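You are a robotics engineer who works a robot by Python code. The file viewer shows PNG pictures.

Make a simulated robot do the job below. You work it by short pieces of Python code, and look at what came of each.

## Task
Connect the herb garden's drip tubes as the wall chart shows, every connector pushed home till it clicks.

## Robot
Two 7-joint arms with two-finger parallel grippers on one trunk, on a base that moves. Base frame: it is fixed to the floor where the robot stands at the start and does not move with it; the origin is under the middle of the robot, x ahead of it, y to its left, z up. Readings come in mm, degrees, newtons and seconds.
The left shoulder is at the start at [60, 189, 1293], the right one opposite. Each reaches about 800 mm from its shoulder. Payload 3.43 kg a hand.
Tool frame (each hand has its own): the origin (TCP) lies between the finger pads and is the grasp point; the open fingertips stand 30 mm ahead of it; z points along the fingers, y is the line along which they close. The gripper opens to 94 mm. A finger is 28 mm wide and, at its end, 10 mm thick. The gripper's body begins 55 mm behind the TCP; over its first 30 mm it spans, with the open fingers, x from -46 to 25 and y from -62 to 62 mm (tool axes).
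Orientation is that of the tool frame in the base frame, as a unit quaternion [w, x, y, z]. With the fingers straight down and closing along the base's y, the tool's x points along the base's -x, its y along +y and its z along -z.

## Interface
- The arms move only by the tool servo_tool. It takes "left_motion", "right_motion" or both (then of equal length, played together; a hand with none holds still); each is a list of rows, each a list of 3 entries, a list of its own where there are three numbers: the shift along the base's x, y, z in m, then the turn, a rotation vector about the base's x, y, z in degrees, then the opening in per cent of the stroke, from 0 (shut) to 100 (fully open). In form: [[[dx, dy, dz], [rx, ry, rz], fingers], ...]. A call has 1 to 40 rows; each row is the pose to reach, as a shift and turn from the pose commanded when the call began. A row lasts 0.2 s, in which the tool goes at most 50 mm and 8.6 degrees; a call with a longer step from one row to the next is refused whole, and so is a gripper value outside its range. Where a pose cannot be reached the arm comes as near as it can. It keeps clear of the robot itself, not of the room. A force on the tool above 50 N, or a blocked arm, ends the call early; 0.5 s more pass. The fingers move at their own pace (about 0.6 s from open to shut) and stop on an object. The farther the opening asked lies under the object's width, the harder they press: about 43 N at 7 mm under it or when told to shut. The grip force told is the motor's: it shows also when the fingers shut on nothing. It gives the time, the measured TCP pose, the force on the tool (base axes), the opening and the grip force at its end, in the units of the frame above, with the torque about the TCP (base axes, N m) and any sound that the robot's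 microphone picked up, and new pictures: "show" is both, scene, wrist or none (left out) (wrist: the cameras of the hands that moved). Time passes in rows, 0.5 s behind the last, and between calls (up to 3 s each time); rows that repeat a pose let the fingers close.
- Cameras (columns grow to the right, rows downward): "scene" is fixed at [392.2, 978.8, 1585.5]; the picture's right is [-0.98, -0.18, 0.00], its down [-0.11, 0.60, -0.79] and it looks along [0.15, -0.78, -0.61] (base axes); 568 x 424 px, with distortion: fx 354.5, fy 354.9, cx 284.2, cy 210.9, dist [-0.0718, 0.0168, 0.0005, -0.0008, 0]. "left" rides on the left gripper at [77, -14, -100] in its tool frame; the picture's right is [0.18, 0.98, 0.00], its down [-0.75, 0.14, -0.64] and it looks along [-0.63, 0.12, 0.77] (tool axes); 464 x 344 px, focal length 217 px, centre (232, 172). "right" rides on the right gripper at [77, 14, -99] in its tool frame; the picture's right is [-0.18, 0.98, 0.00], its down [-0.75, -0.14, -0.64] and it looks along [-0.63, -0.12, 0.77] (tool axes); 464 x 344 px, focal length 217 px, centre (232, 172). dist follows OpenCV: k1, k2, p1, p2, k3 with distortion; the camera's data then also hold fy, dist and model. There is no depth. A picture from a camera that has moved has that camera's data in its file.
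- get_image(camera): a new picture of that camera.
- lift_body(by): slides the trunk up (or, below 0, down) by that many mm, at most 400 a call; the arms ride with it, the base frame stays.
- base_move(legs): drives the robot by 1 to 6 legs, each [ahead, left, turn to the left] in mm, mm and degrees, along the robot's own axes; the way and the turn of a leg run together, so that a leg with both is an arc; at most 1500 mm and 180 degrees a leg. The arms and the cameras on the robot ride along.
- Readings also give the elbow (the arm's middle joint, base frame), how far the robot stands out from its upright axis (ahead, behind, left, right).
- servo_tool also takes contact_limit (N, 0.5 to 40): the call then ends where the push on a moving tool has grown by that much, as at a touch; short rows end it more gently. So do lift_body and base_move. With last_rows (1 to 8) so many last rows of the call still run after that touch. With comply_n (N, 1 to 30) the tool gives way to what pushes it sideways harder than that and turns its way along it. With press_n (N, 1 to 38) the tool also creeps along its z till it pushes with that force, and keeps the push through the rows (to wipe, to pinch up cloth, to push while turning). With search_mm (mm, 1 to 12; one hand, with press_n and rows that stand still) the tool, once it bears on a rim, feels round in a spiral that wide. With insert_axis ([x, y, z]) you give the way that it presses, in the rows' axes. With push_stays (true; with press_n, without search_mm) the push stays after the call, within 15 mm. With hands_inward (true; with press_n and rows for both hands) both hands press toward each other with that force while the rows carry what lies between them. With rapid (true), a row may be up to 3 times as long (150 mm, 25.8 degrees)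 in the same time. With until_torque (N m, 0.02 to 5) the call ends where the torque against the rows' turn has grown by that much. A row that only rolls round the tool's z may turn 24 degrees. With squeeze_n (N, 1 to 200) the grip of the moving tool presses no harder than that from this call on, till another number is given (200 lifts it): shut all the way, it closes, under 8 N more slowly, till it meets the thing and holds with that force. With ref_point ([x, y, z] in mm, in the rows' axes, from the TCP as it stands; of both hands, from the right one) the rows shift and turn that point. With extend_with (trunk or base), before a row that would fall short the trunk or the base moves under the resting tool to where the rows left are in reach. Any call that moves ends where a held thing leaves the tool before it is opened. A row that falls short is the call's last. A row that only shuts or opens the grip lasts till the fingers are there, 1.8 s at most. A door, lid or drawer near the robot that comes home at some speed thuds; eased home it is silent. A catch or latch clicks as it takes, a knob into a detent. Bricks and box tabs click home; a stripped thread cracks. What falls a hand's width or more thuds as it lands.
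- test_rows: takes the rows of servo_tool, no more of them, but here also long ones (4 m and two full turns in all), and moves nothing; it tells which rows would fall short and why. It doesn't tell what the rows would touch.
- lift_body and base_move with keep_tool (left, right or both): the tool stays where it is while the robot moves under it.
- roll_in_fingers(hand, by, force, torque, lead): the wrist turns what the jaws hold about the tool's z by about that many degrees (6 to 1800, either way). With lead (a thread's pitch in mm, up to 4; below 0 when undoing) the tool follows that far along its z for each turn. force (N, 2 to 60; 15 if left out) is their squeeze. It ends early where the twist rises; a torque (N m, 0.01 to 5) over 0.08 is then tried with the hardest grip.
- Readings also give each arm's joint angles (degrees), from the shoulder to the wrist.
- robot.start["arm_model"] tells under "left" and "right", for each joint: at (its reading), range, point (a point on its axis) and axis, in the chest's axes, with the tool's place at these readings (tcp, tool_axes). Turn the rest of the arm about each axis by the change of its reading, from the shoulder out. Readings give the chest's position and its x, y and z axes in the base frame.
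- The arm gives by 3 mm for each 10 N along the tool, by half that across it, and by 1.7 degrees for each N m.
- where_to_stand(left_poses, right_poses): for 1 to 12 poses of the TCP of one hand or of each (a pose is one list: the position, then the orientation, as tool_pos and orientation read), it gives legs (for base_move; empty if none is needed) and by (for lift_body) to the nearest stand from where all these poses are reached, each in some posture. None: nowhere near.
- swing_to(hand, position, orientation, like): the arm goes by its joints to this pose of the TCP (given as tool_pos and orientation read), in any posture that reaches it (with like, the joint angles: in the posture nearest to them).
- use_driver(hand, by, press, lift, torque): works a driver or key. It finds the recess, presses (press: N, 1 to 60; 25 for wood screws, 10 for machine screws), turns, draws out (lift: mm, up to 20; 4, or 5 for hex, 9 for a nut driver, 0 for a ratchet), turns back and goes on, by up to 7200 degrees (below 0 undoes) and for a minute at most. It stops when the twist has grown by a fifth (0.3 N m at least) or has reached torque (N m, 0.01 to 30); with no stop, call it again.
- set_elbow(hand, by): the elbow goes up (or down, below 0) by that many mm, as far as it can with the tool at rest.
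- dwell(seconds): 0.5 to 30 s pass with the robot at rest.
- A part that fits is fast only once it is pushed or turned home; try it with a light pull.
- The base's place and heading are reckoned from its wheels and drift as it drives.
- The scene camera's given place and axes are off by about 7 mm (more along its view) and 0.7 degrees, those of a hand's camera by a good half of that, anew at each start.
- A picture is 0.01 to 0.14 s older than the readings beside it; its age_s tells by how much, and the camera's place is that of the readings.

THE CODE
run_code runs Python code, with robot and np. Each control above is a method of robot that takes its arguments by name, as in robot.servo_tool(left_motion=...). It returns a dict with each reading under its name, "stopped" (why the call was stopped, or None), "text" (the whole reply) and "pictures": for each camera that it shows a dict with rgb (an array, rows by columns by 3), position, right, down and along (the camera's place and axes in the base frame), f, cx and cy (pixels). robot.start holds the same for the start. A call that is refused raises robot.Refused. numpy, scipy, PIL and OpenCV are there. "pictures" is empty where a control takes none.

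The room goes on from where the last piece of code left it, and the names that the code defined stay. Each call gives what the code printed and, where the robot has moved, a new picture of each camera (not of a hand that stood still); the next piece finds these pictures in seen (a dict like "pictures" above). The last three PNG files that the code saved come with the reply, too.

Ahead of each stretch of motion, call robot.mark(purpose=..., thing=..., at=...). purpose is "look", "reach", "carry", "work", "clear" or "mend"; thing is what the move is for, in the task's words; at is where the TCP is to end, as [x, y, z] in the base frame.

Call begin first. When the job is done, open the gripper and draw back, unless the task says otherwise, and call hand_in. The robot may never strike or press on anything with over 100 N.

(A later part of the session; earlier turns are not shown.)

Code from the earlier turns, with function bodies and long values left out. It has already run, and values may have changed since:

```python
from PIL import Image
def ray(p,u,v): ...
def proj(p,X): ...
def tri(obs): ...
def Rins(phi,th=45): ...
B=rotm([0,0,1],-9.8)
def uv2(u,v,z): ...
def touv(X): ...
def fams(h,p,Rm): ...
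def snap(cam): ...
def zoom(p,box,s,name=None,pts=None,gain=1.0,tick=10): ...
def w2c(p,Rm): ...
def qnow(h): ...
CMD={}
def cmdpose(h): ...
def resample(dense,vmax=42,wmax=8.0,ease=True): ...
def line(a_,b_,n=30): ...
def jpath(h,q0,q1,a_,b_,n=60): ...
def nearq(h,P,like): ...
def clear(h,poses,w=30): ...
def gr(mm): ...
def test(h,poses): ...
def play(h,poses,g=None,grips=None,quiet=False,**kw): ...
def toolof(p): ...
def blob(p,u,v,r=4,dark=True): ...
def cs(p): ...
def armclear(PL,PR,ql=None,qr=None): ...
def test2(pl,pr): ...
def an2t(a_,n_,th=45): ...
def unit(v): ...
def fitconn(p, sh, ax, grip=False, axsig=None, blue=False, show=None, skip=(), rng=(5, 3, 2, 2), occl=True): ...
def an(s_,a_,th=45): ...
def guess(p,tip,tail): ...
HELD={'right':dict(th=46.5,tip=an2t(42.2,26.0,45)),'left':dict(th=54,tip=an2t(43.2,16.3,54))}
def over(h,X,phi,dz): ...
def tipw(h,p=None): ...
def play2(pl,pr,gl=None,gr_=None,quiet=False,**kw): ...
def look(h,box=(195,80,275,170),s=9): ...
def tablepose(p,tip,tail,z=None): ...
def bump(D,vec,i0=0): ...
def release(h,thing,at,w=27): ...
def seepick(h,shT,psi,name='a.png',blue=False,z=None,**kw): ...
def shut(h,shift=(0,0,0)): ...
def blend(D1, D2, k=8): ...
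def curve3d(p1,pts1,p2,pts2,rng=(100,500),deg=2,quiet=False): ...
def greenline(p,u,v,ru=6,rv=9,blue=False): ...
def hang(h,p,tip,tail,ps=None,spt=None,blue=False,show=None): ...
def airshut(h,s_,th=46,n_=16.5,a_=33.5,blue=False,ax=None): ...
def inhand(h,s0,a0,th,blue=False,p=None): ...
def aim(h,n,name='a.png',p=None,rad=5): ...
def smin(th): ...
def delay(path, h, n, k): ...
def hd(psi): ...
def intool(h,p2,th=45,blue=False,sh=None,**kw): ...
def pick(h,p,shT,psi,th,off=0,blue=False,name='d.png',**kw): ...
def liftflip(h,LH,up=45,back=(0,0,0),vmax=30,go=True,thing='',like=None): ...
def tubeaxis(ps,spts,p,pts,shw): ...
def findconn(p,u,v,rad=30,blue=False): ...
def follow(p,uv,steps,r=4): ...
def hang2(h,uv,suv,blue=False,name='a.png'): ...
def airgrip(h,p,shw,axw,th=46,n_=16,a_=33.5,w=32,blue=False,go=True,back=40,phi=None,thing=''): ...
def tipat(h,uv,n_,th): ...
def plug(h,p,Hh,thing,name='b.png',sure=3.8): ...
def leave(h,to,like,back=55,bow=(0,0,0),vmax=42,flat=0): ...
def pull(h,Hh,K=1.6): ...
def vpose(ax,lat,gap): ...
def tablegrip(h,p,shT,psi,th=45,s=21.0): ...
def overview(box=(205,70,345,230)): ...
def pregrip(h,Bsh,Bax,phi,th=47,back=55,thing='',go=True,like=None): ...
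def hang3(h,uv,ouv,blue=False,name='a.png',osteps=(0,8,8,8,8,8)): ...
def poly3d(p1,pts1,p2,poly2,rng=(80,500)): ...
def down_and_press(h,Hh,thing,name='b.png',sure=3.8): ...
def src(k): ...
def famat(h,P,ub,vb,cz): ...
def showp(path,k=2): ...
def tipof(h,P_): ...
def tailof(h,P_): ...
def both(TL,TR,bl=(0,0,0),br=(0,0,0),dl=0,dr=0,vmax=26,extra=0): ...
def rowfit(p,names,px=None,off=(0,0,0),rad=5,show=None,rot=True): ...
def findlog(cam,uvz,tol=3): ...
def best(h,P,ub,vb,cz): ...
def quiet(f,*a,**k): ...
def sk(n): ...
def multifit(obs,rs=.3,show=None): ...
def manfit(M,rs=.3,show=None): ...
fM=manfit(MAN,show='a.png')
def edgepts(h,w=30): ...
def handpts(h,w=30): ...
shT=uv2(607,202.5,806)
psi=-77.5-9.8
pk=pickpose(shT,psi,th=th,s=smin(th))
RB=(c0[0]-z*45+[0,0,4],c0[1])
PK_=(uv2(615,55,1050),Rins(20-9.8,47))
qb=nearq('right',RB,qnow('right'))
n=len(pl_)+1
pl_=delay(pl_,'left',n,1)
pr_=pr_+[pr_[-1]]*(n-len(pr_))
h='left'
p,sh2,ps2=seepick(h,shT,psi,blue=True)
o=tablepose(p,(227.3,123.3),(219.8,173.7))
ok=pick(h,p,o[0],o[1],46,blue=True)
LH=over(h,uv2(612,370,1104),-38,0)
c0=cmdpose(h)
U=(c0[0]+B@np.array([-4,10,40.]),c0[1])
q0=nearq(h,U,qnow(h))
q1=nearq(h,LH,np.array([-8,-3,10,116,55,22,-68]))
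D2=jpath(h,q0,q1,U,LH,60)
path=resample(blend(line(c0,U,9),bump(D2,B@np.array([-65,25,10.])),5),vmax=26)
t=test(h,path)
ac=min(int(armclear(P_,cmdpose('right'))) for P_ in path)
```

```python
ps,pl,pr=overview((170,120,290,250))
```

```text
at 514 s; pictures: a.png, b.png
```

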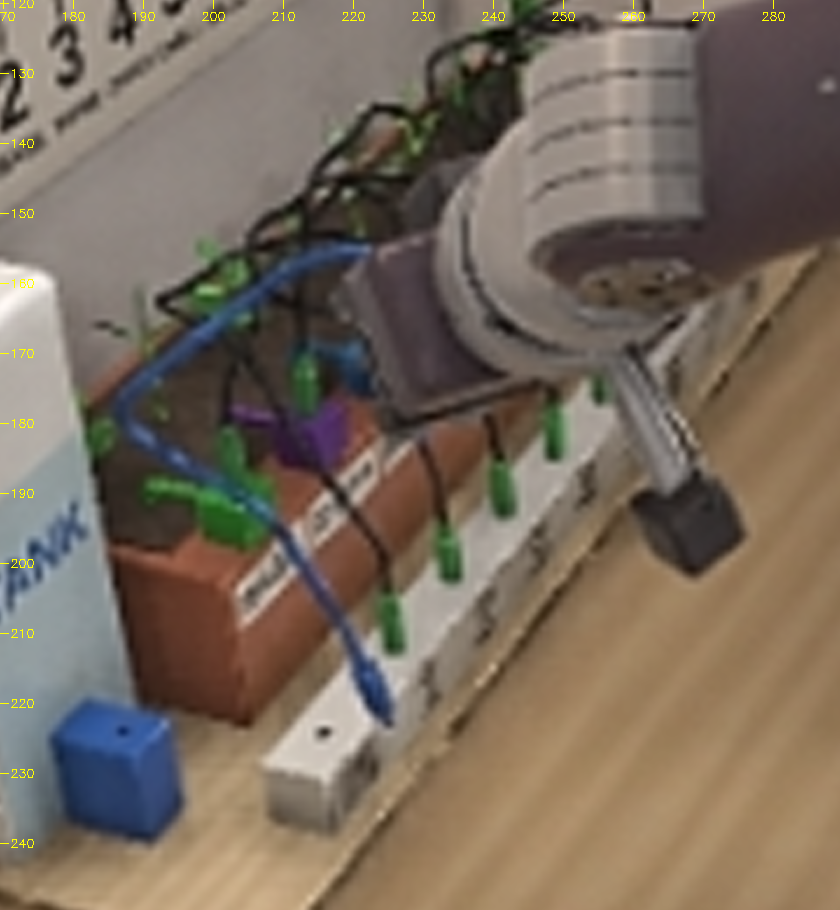

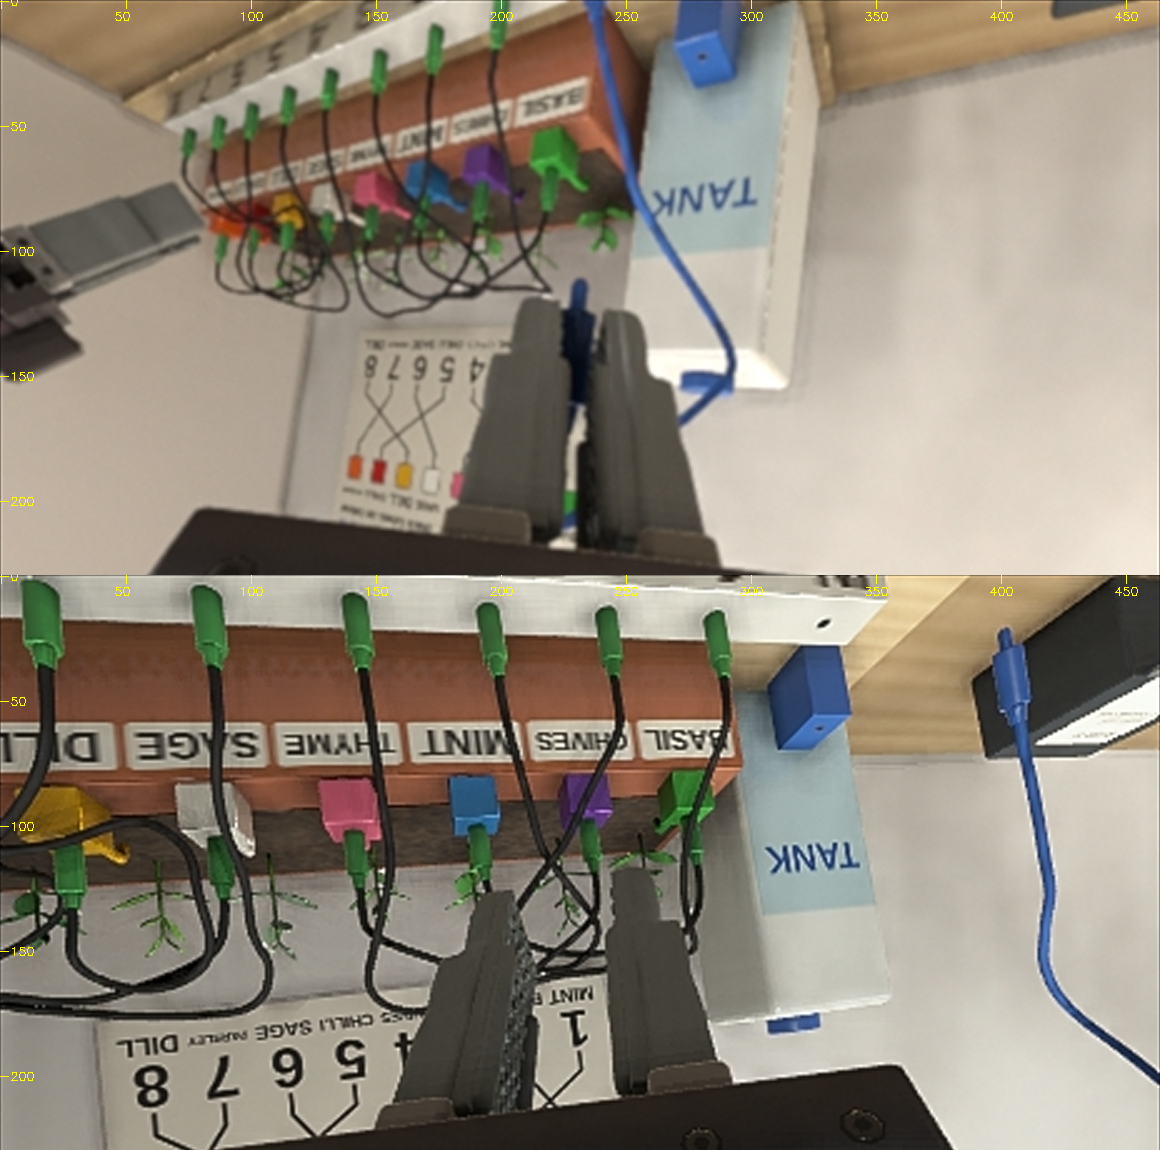

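```python
cL,cS,cR=cs(pl),cs(ps),cs(pr); DR=B@np.array([2.5,5,-.5])
cS2=dict(cS); cS2['position']=np.array(cS['position'])+DR
Xt,r1=tri([(cR,401.3,20.5),(cS2,225.3,223)]); Xe,r2=tri([(cR,407,60),(cS2,220.8,212.7)]); print(touv(Xt),touv(Xe),np.linalg.norm(Xt-Xe),r1,r2)
X=poly3d(cR,[(408,66),(412,85),(416,105),(419,125),(417,150),(421,167),(436,182),(455,195)],cL,[(232,-30),(236,0),(241,25),(247,52),(254,76),(268,100),(285,125),(292,145),(283,160),(272,169)])
Bax=unit(Xt-Xe); Bsh=Xt-Bax*9.9; print(touv(Bsh),np.round(touv(Bax*100)))
for phi in (15,30,45):
    print(phi,end=' '); pregrip('right',Bsh,Bax,phi,go=False)
```

```text
[682.6 300.8 900.6] [689.3 308.2 944.4] 44.93574277533368 [array([-0.2,  0.3]), array([0.1, 0.1])] [array([ 0.3, -0.4]), array([-0.1, -0.1])]
(408, 66) [690.3 310.3 951.8] 0.2
(412, 85) [694.5 316.5 973.8] 0.4
(416, 105) [699.3 323.3 997.6] 0.3
(419, 125) [ 706.3  331.6 1021.8] 0.2
(417, 150) [ 727.7  349.1 1052.2] 0.3
(421, 167) [ 739.7  366.4 1076.9] 0.2
(436, 182) [ 732.7  378.4 1100.7] 0.1
(455, 195) [ 713.   377.9 1119. ] 0.1
[684.  302.4 910.3] [-15. -16. -98.]
15 10 [([-25, 27, 18, 100, -92, 11, 95], 44), ([-25, 27, 18, 100, 88, -11, -85], 44)] {} arms 47 18 every row is in reach
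30 9 [([-19, 20, 30, 92, 50, 5, -62], 38), ([-19, 30, 12, 103, -93, -4, 81], 38)] {} arms 72 46 every row is in reach
45 9 [([-13, 30, 16, 97, 66, 19, -93], 36), ([-13, 30, 16, 97, -114, -19, 87], 41)] {'manifold': (66, 9)} arms 90 73 every row is in reach
at 515 s; pictures: scene
```

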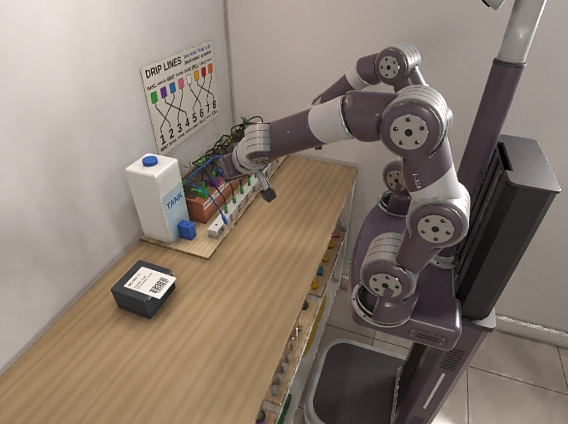

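```python
h='right'; r=pregrip(h,Bsh,Bax,30,thing='free connector of the blue tube')
p=snap(h); zoom(p,(190,90,290,210),8,'a.png',gain=1.3,pts=[proj(cs(p),Xt),proj(cs(p),Xe)])
```

```text
9 [([-19, 20, 30, 92, 50, 5, -62], 38), ([-19, 30, 12, 103, -93, -4, 81], 38)] {} arms 72 46 every row is in reach
t 517.4  uv [629.8 274.3 958.4] F [0.6, 0.8, 0.3] w 41.3 grip 0.1 q [-17, 6, 40, 99, 83, 5, -96]
    err [1.  0.9 0.5] 0.2
at 517 s; pictures: scene, right, a.png
```

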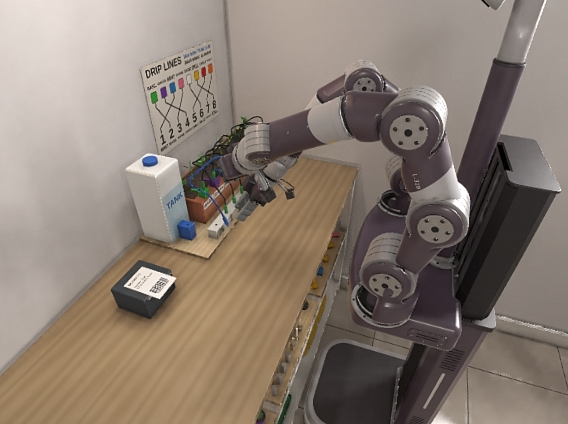

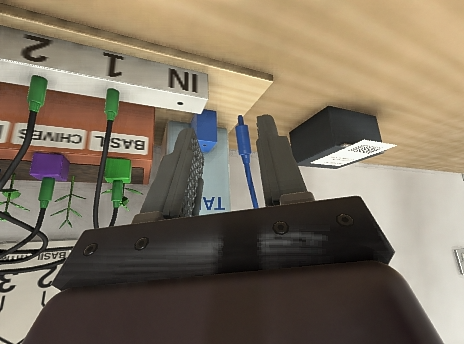

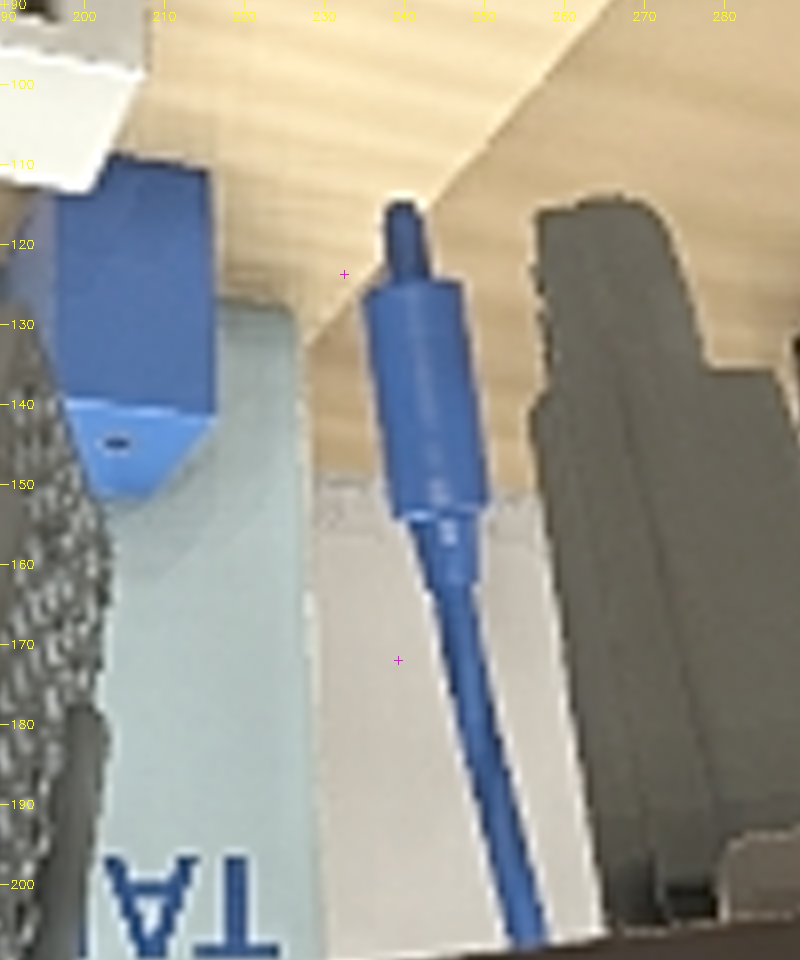

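```python
p=snap(h); pl=snap('left'); ps=snap('scene'); c_=cs(p); T,Rm=toolof(p)
sh_=[]; s_,ax_,info=fitconn(p,*guess(p,np.array([239.5,114.7]),np.array([246.5,162.5])),axsig=6,show=sh_,rng=(4,2,1.5,1.5),blue=True); mono=(T+Rm@s_,Rm@ax_); print('mono',touv(mono[0]),np.round(touv(mono[1]*100)),an(s_,ax_,47),info)
Image.fromarray(np.hstack([sh_[0],zoom(ps,(200,180,242,243),12),zoom(pl,(215,0,271,84),9)])).save('a.png')
```

```text
mono [677.4 306.7 904. ] [-25. -20. -95.] a 41.2 n 68.0 y 7.8 th 53.5 side 1.0 (33, 0.46, {'rear': 0.06, 'tip': 0.1, 'tail': -1.38, 'end': -0.01, 'sh': -0.48, 'body': 0.09})
at 517 s; pictures: a.png
```

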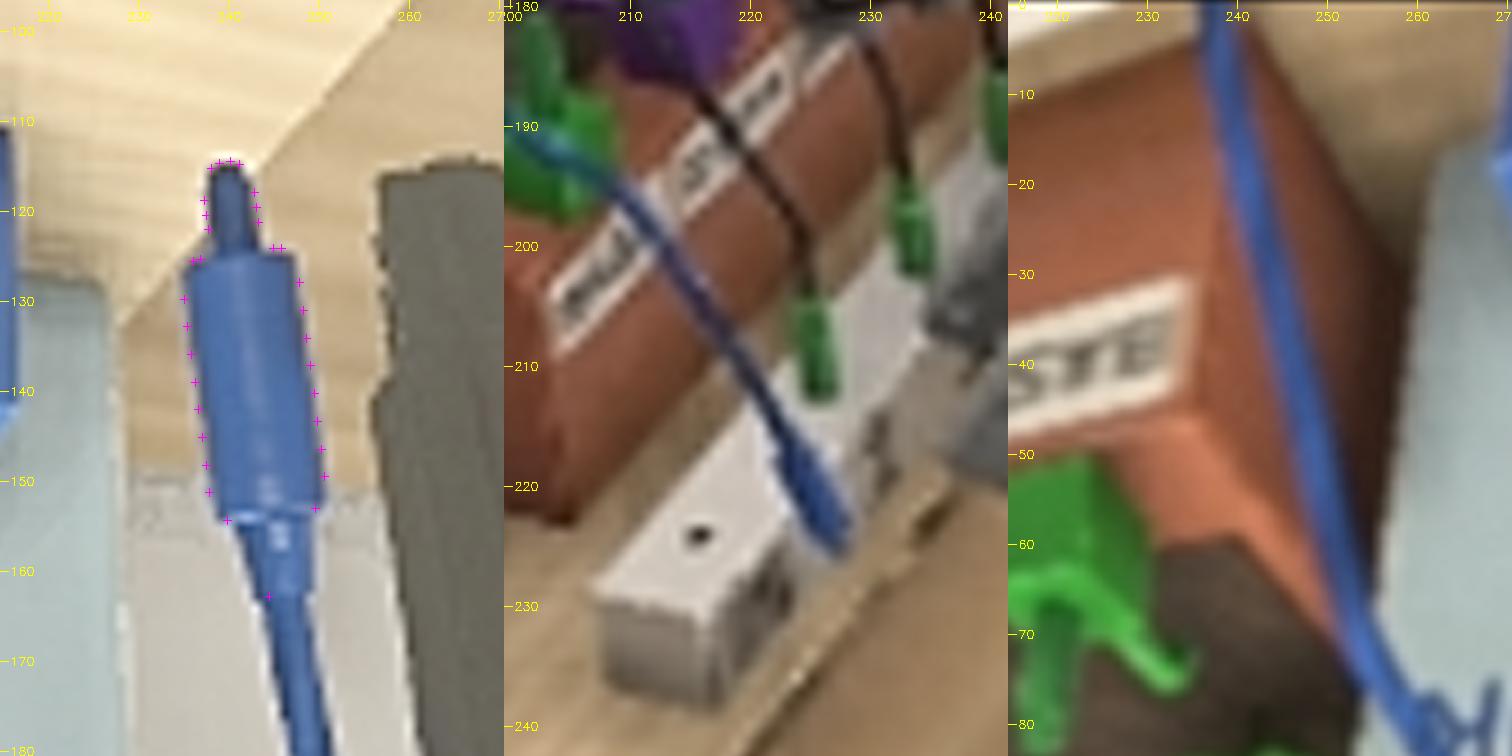

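```python
cS2=dict(cs(ps)); cS2['position']=np.array(cS2['position'])+DR
Xt,r1=tri([(c_,239.7,114.9),(cS2,227.5,225.8)]); Xe,r2=tri([(c_,246.3,162.5),(cS2,222.6,215.2)]); print(touv(Xt),touv(Xe),np.linalg.norm(Xt-Xe),r1,r2,np.round(touv(unit(Xt-Xe)*100)))
X=curve3d(p,[(246.8,165),(248.7,175),(250.8,185),(253,195),(255,205)],pl,[(237.5,1),(239,12),(241.7,25),(245,38),(248,50)],rng=(100,350),deg=2); print(np.round(touv(unit(X[0]-X[-1])*100)),np.round(touv(unit(mono[0]-X[0])*100)))
```

```text
[674.  304.6 895.3] [681.6 311.5 938.1] 43.96995889261688 [array([ 0.1, -0.2]), array([-0. , -0.1])] [array([-0.4,  0.7]), array([0.1, 0.2])] [-17. -16. -97.]
(246.8, 165) [680.4 311.7 940. ] [236.8  -3.3] 0.0
(248.7, 175) [681.8 313.7 948.7] [237.9   4.2] 0.0
(250.8, 185) [683.1 315.8 957.3] [239.1  11.6] 0.0
(253, 195) [684.5 318.1 965.9] [240.5  19.1] 0.0
(255, 205) [686.5 320.4 974.4] [242.2  26.8] 0.0
[-17. -24. -96.] [ -8. -14. -99.]
at 517 s; pictures: none, as the robot has not moved
```

```python
shw=uv2(676,306.2,904.6); axw=B@unit(np.array([-.185,-.18,-.966]))
res=airgrip(h,p,shw,axw,th=47,n_=16.5,a_=33.5,w=32,blue=True,thing='free connector of the blue tube')
```

```text
5 arms 40 {'manifold': (68, 4)}
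every row is in reach
t 518.9  uv [667.9 303.7 940.1] F [-0.2, 0.4, 0.7] w 32.1 grip 0.1 q [-19, 37, -2, 111, 66, 4, -77]
expected a 32.8 n 17.1 y 0.5 th 46.8 side -0.2 | fit a 33.2 n 19.9 y 0.2 th 49.9 side 0.6 (33, 0.33, {'rear': 0.48, 'tip': 0.01, 'tail': -0.12, 'end': 0.0, 'sh': 0.12, 'body': -0.21})
at 519 s; pictures: scene, right, b.png
```

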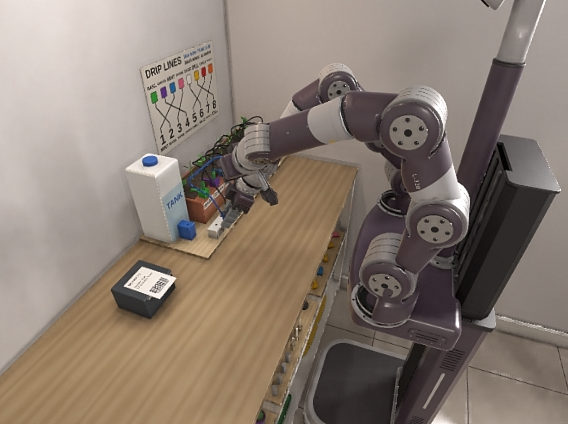

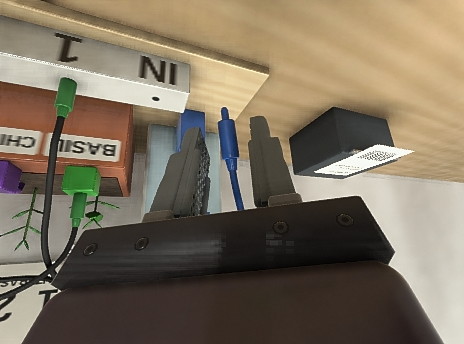

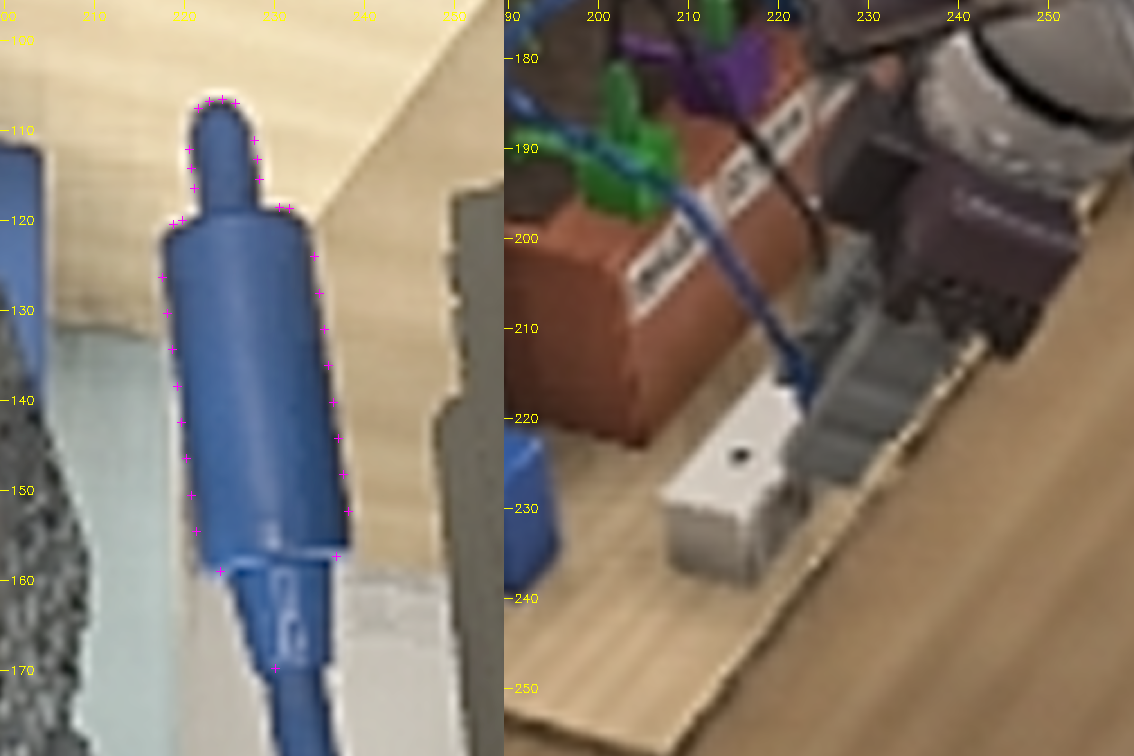

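```python
s_=an2t(32.6,18.2,47)+[0,.2,0]
out=airshut(h,s_,47,17.5,33.7,blue=True)
Image.fromarray(look(h,(205,90,261,174))).save('a.png')
```

```text
t 520.0  uv [669.4 304.5 941.2] F [-1.4, 0.1, -0.3] w 10.6 grip 43.1 q [-19, 38, -4, 112, 63, 4, -75]
in hand a 32.9 n 13.3 y 0.5 th 47.1 side -0.2 (14, 0.16, {'end': -0.06, 'sh': 0.06, 'tip': 0.16})
at 520 s; pictures: scene, right, a.png
```

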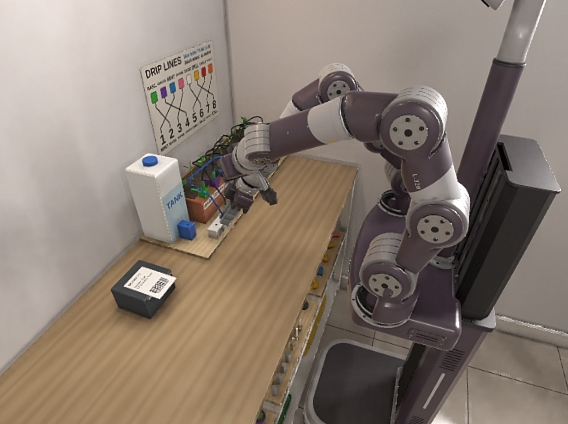

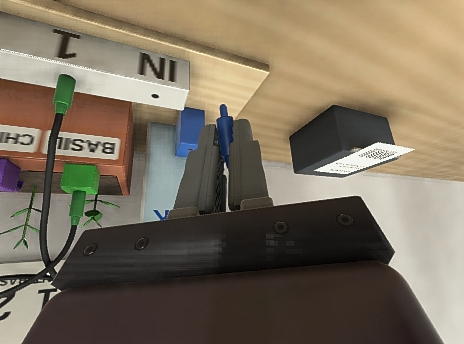

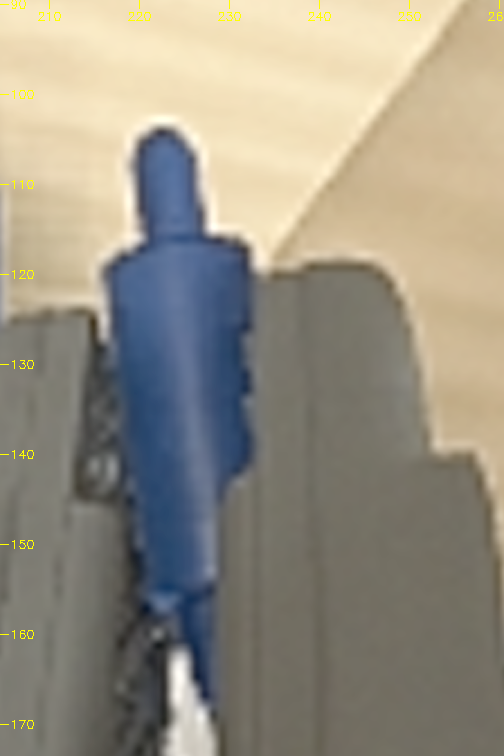

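```python
HELD['right']=dict(th=48,tip=tipat('right',(222.5,103.9),16.5,47)); print(an(HELD['right']['tip'],an2t(1,0,47),47))
ph=-15; TL=over('left',fM('tank'),ph,20); TR=over('right',uv2(682,185,905),15,0)
P=over('left',fM('tank'),ph,-10); print(fams('left',*w2c(*TL)),fams('left',*w2c(*P)),clear('left',[P],25),fams('right',*w2c(*TR)),fams('right',*w2c(*over('right',fM('pIN'),12,-10))))
PL,PR,t=both(TL,TR,bl=(12,12,25),br=(-8,0,4),dl=1,vmax=25)
for x,y in zip(PL,PR): print(touv(tipof('left',x)),touv(tipof('right',y)))
```

```text
a 44.1 n 16.5 y 0.2 th 47.0 side 0.0
[([-18, 37, 35, 61, -91, 2, 93], 52), ([-18, 37, 35, 61, 89, -2, -87], 54)] [([-18, 36, 46, 51, -91, 2, 93], 48), ([-18, 40, 36, 60, 35, -4, -33], 58)] {'table': (67, 0), 'manifold': (47, 0), 'planter': (62, 0), 'tank': (18, 0), 'tankout': (3, 0), 'board': (56, 0)} [([-3, -1, 59, 90, 149, 18, -159], 13), ([-3, 18, 28, 112, -21, -26, 11], 35)] [([-15, 11, 85, 41, -153, 5, 155], 10), ([-15, 34, 33, 88, 5, -22, -3], 51)]
15 arms [44, 47, 53, 57, 58, 63, 66, 59, 55, 53, 54, 58, 64, 65, 64] 
 tails [230, 221, 206, 193, 182, 173, 167, 163, 161, 161, 164, 169, 175, 182, 187]
 L {'manifold': (66, 14), 'tank': (19, 14), 'tankout': (29, 14)} R {}
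arms [53, 63, 55, 58, 64] L {'manifold': (63, 14), 'planter': (61, 14), 'tank': (17, 14), 'tankout': (29, 14)} R {}
every row is in reach
None
[ 612.  370. 1104.] [673.  300.3 895.1]
[ 622.6  369.  1098.1] [672.4 295.8 895.9]
[ 643.6  366.9 1086. ] [671.4 287.4 897.4]
[ 664.2  364.5 1073.2] [670.4 278.3 898.9]
[ 684.   361.6 1059.5] [669.8 269.1 900.3]
[ 702.8  358.2 1044.7] [669.5 259.8 901.6]
[ 720.5  354.1 1028.7] [669.7 250.4 902.6]
[ 736.8  349.4 1011.7] [670.4 241.  903.5]
[751.9 344.2 993.8] [671.4 231.6 904.1]
[766.  338.5 975.1] [673.1 222.1 904.5]
[779.  332.5 956. ] [674.9 212.6 904.9]
[791.4 326.3 936.5] [677.2 203.2 904.9]
[803.3 319.9 916.7] [679.4 194.4 905. ]
[814.8 313.4 896.8] [680.7 189.7 905. ]
[820.5 310.2 886.9] [682. 185. 905.]
at 520 s; pictures: scene
```

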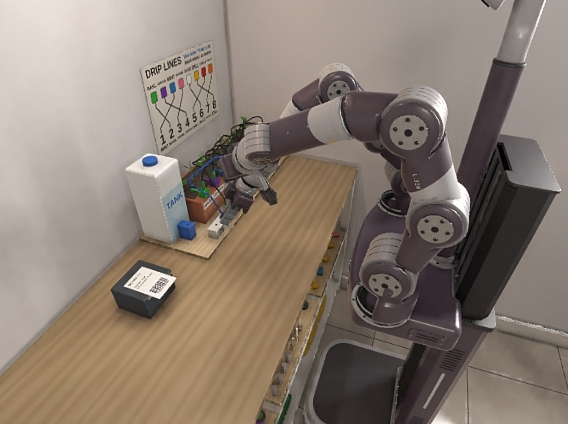

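```python
TR=over('right',uv2(682,185,905),27,0); PI=over('right',fM('pIN'),27,-10); print(fams('right',*w2c(*TR)),fams('right',*w2c(*PI)))
PL,PR,t=both(TL,TR,bl=(0,10,15),br=(-8,0,4),dl=1,vmax=23)
print(test('right',PR+line(TR,PI,6)[1:]))
robot.mark(purpose='carry',thing='blue tube connector to the TANK outlet',at=[float(x) for x in TL[0]])
r=play2(PL,PR)
h='left'; p=snap(h); c_=cs(p); uv=proj(c_,fM('tank')); bu=blob(p,*uv,5); bu=blob(p,*bu,5); print(uv,bu)
pr=snap('right'); m=proj(cs(pr),tipw(h,p))
Image.fromarray(np.hstack([zoom(p,(185,45,285,170),7,pts=[uv,bu,proj(c_,tipw(h,p))],gain=1.3),zoom(pr,(m[0]-50,m[1]-50,m[0]+50,m[1]+75),7,pts=[m,proj(cs(pr),fM('tank'))],gain=1.3)])).save('a.png')
ps=snap('scene'); zoom(ps,(130,130,270,260),6.5,'b.png')
```

```text
[([3, 9, 44, 97, 123, 26, -147], 25), ([3, 16, 33, 105, -52, -28, 28], 33)] [([-8, 21, 60, 64, 130, 18, -144], 28), ([-8, 37, 28, 90, -35, -25, 20], 53)]
16 arms [45, 47, 50, 51, 49, 52, 59, 54, 51, 50, 52, 57, 64, 72, 66, 67] 
 tails [230, 221, 204, 189, 176, 165, 157, 152, 149, 150, 152, 157, 165, 173, 181, 187]
 L {'manifold': (66, 15), 'tank': (19, 15), 'tankout': (29, 15)} R {}
arms [45, 51, 59, 50, 64, 67] L {'manifold': (63, 15), 'planter': (61, 15), 'tank': (17, 15), 'tankout': (29, 15)} R {}
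every row is in reach
None
every row is in reach
left t 524.2  uv [793.8 317.4 928. ] F [-1.0, -1.1, -0.2] w 9.9 grip 43.4 q [-18, 37, 33, 64, 75, -3, -73]
    err [-1.6  0.7 -0.1] 0.66
right t 524.2  uv [666.9 176.2 949. ] F [-0.3, 0.2, 0.8] w 10.6 grip 42.6 q [3, 1, 58, 88, 115, 24, -138]
    err [ 0.1 -0.8  0.2] 0.45
[236.   85.3] (235.06556762832523, 83.52941176470588)
at 524 s; pictures: scene, right, left, a.png, b.png
```

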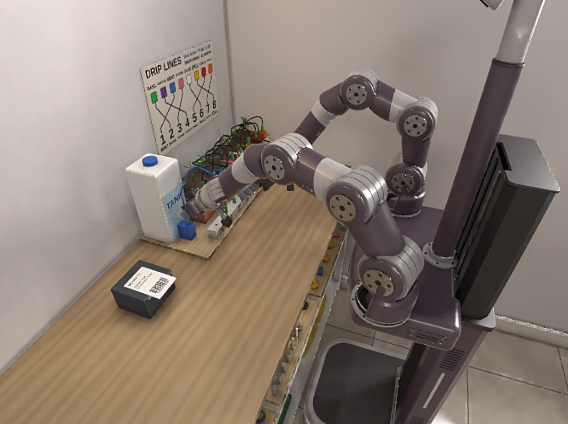

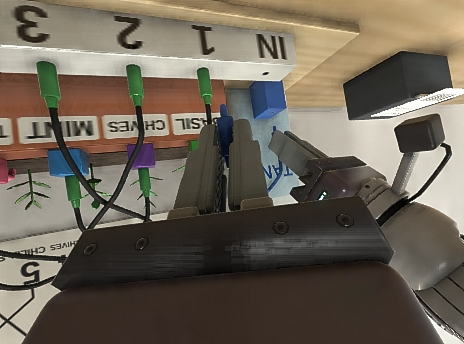

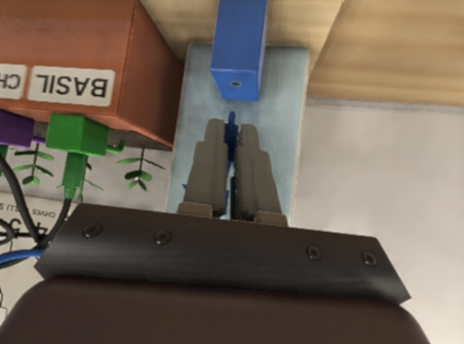

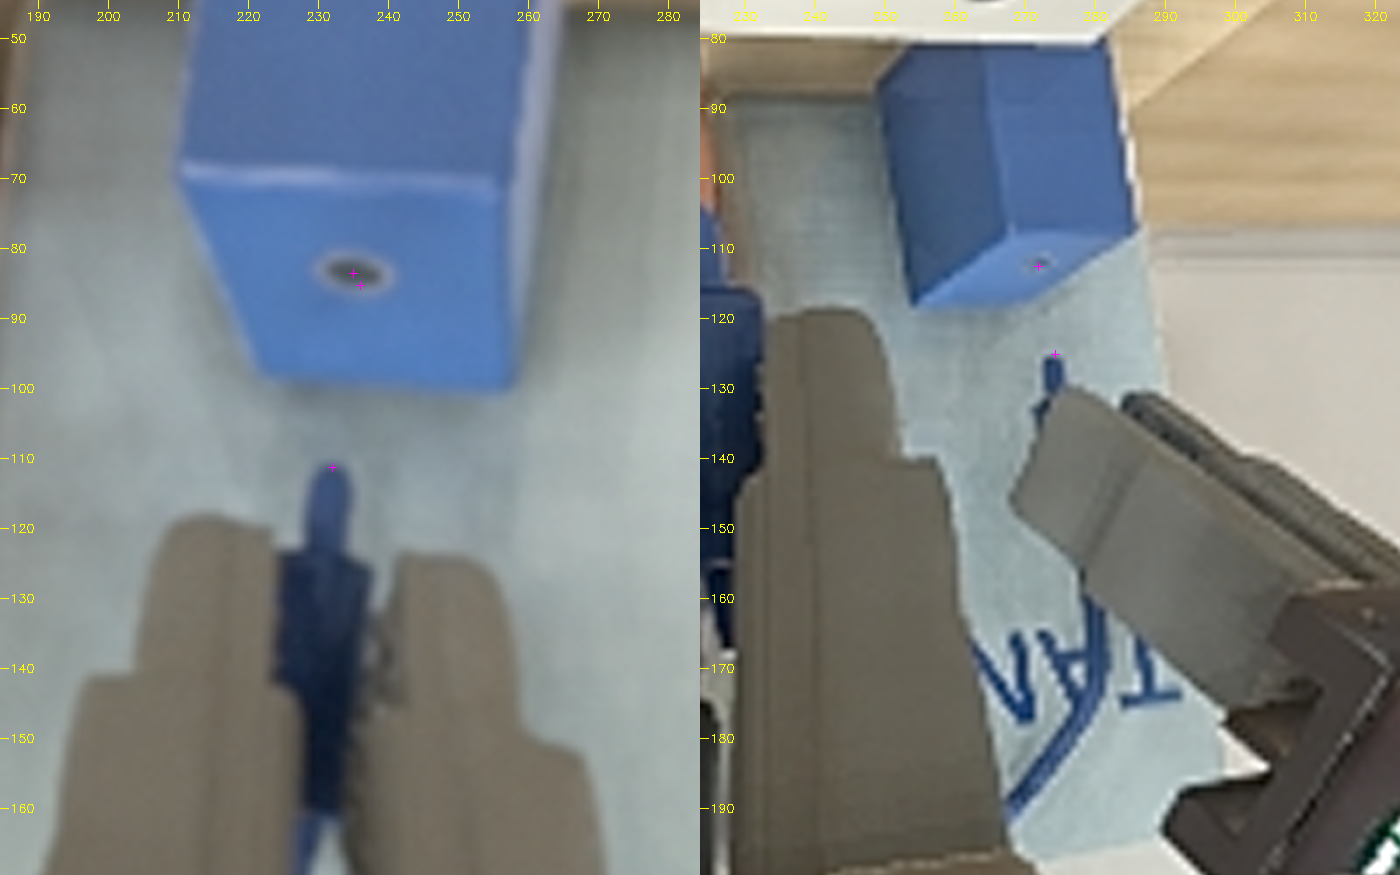

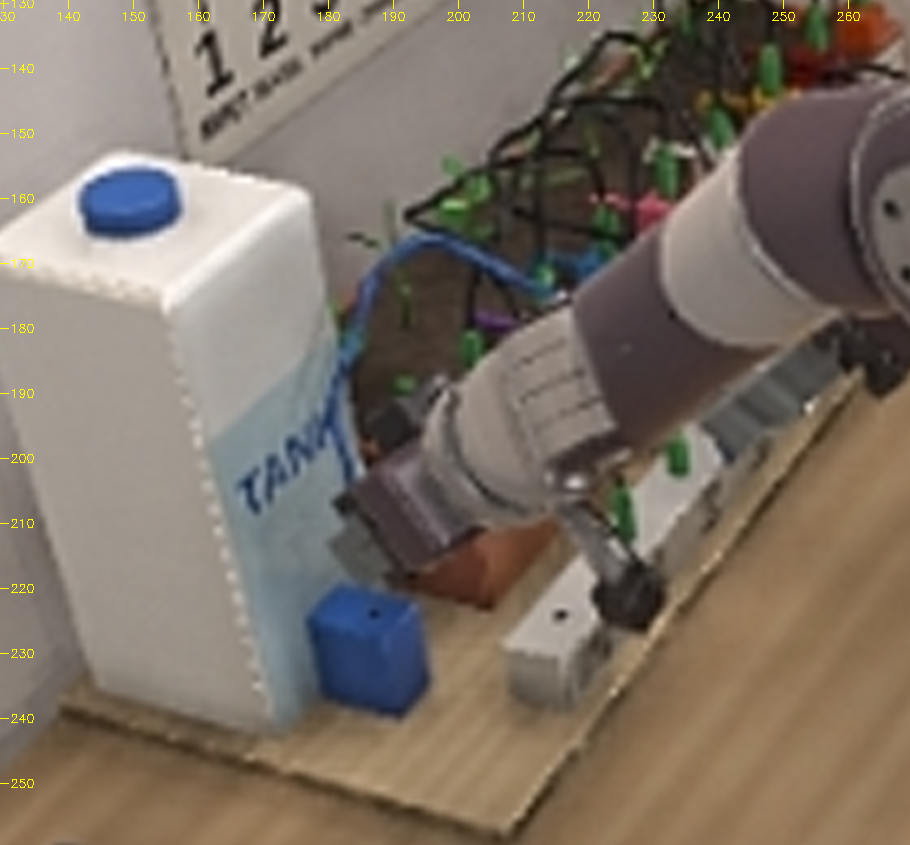

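```python
cR=cs(pr)
Hs,r1=tri([(c_,*bu),(cR,271.6,112.2)]); Ts,r2=tri([(c_,231.8,111.2),(cR,273.9,125.2)]); print(touv(Hs),touv(Ts),r1,r2,'tip-hole',touv(Ts-Hs),'model tip',touv(tipw(h,p)))
o,d=ray(c_,*bu); H1=o+d*((Hs-o)@d); o,d=ray(c_,231.8,111.2); T1=o+d*((Ts-o)@d)
Hh=tipw(h,p)-(T1-H1); print(touv(Hh),touv(fM('tank')))
if np.linalg.norm(Hh-fM('tank'))<4: ok=plug(h,p,Hh,'TANK outlet',sure=2.3)
```

```text
[819.7 309.4 866.3] [819.4 309.7 886.2] [array([-0.1,  0.4]), array([ 0. , -0.2])] [array([-0. ,  0.1]), array([ 0., -0.])] tip-hole [-0.3  0.3 19.9] model tip [818.9 310.  886.4]
[819.1 309.7 866.3] [820.5 310.2 866.9]
offset before entry [0.1 1.  1.9]
t 526.6 STOP uv [796.  317.  906.4] F [-0.9, 0.6, -0.3] w 9.9 grip 42.8 q [-18, 36, 41, 56, 73, -3, -72]
depth 1.2 False
t 529.6 STOP uv [795.  317.9 896.8] F [-1.4, 1.2, 2.2] w 9.9 grip 42.9 q [-18, 33, 53, 46, 71, -3, -69]
    the left tool went since the first touch: [-0.8, 0.4, -7.5] / heard: snap / stopped in row 3 (left hand): it sank and bears again, or is held from two sides; the commanded pose is now the measured one
depth 10.1 xy [2.  1.3]
t 530.3  uv [795.2 317.8 896.9] F [-2.1, 1.1, -3.7] w 9.9 grip 42.7 q [-18, 34, 51, 47, 71, -3, -69]
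after pull depth 10.1
seated
at 530 s; pictures: scene, left, b.png
```

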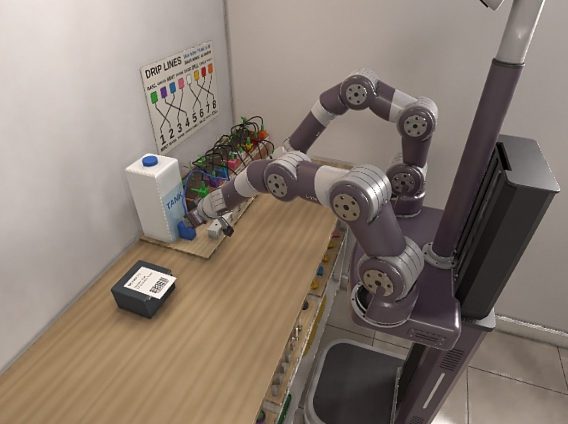

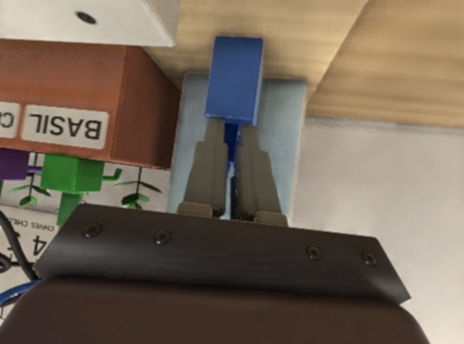

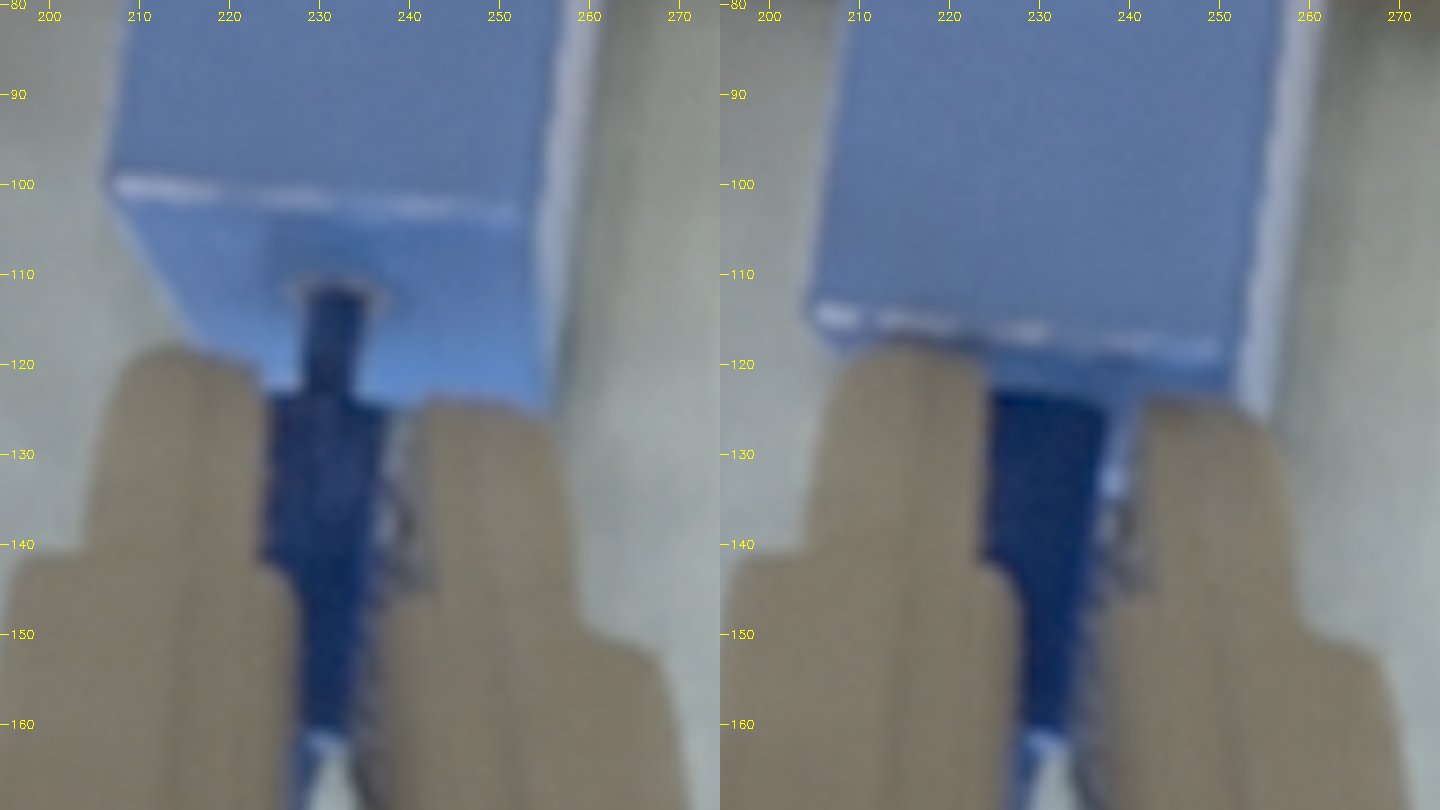

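```python
h='left'; CMD[h]=None; c0=cmdpose(h); z=c0[1][:,2]
RB=(c0[0]-z*40+[0,0,4],c0[1]); RC=(uv2(670,420,1010),Rins(-42-9.8,47))
qb=nearq(h,RB,qnow(h)); q1=nearq(h,RC,np.array([3,10,40,90,75,35,-105])); print(qb,q1)
OUT=resample(blend(line(c0,RB,8),line(RB,RC,30),3),vmax=28)
TR=over('right',fM('pIN'),25,20); pr_=resample(bump(line(cmdpose('right'),TR,30),B@np.array([-12,10,8.])),vmax=18)
n=max(len(OUT),len(pr_)+3); pl_=OUT+[OUT[-1]]*(n-len(OUT)); pr_=delay(pr_,'right',n,n-len(pr_)); ac=[int(armclear(x,y)) for x,y in zip(pl_,pr_)]; print(ac); test2(pl_,pr_)
if min(ac)>20:
    release('left','TANK outlet connector',RC[0],w=26)
    robot.mark(purpose='carry',thing='blue tube connector to port IN',at=[float(x) for x in TR[0]])
    r=play2(pl_,pr_)
    h='right'; p,Hh,bu=aim(h,'pIN',rad=6)
    ps=snap('scene'); zoom(ps,(130,130,270,260),6.5,'b.png')
```

```text
[-18.2  22.1  57.5  53.4  67.1  -3.  -65.2] [   2.8    0.8   49.1   85.1   77.5   31.9 -109.6]
[57, 59, 73, 73, 69, 71, 80, 87, 83, 77, 75]
arms [59, 69, 87, 75] L {'manifold': (43, 0), 'planter': (62, 0), 'tank': (26, 0), 'tankout': (14, 0), 'board': (64, 0)} R {'manifold': (31, 10), 'planter': (33, 10), 'drip': (51, 10), 'tankout': (66, 10)}
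every row is in reach
left t 534.3  uv [ 668.9  420.2 1012.3] F [-0.3, 0.0, -1.1] w 25.5 grip 0.1 q [3, -18, 84, 55, 60, 37, -88]
    err [-1.   0.4  2.3] 0.5
right t 534.3  uv [730.8 253.4 912.5] F [0.4, 0.4, -0.2] w 10.6 grip 43.1 q [-9, 16, 60, 66, 126, 15, -138]
    err [ 0.6 -1.   0.4] 0.39
pIN pred [210.7  71.7] seen [217.7  73.3] seen-model [1.7 5.2 0. ] tip-hole [ 4.4  1.7 20. ]
at 534 s; pictures: scene, right, left, a.png, b.png
```

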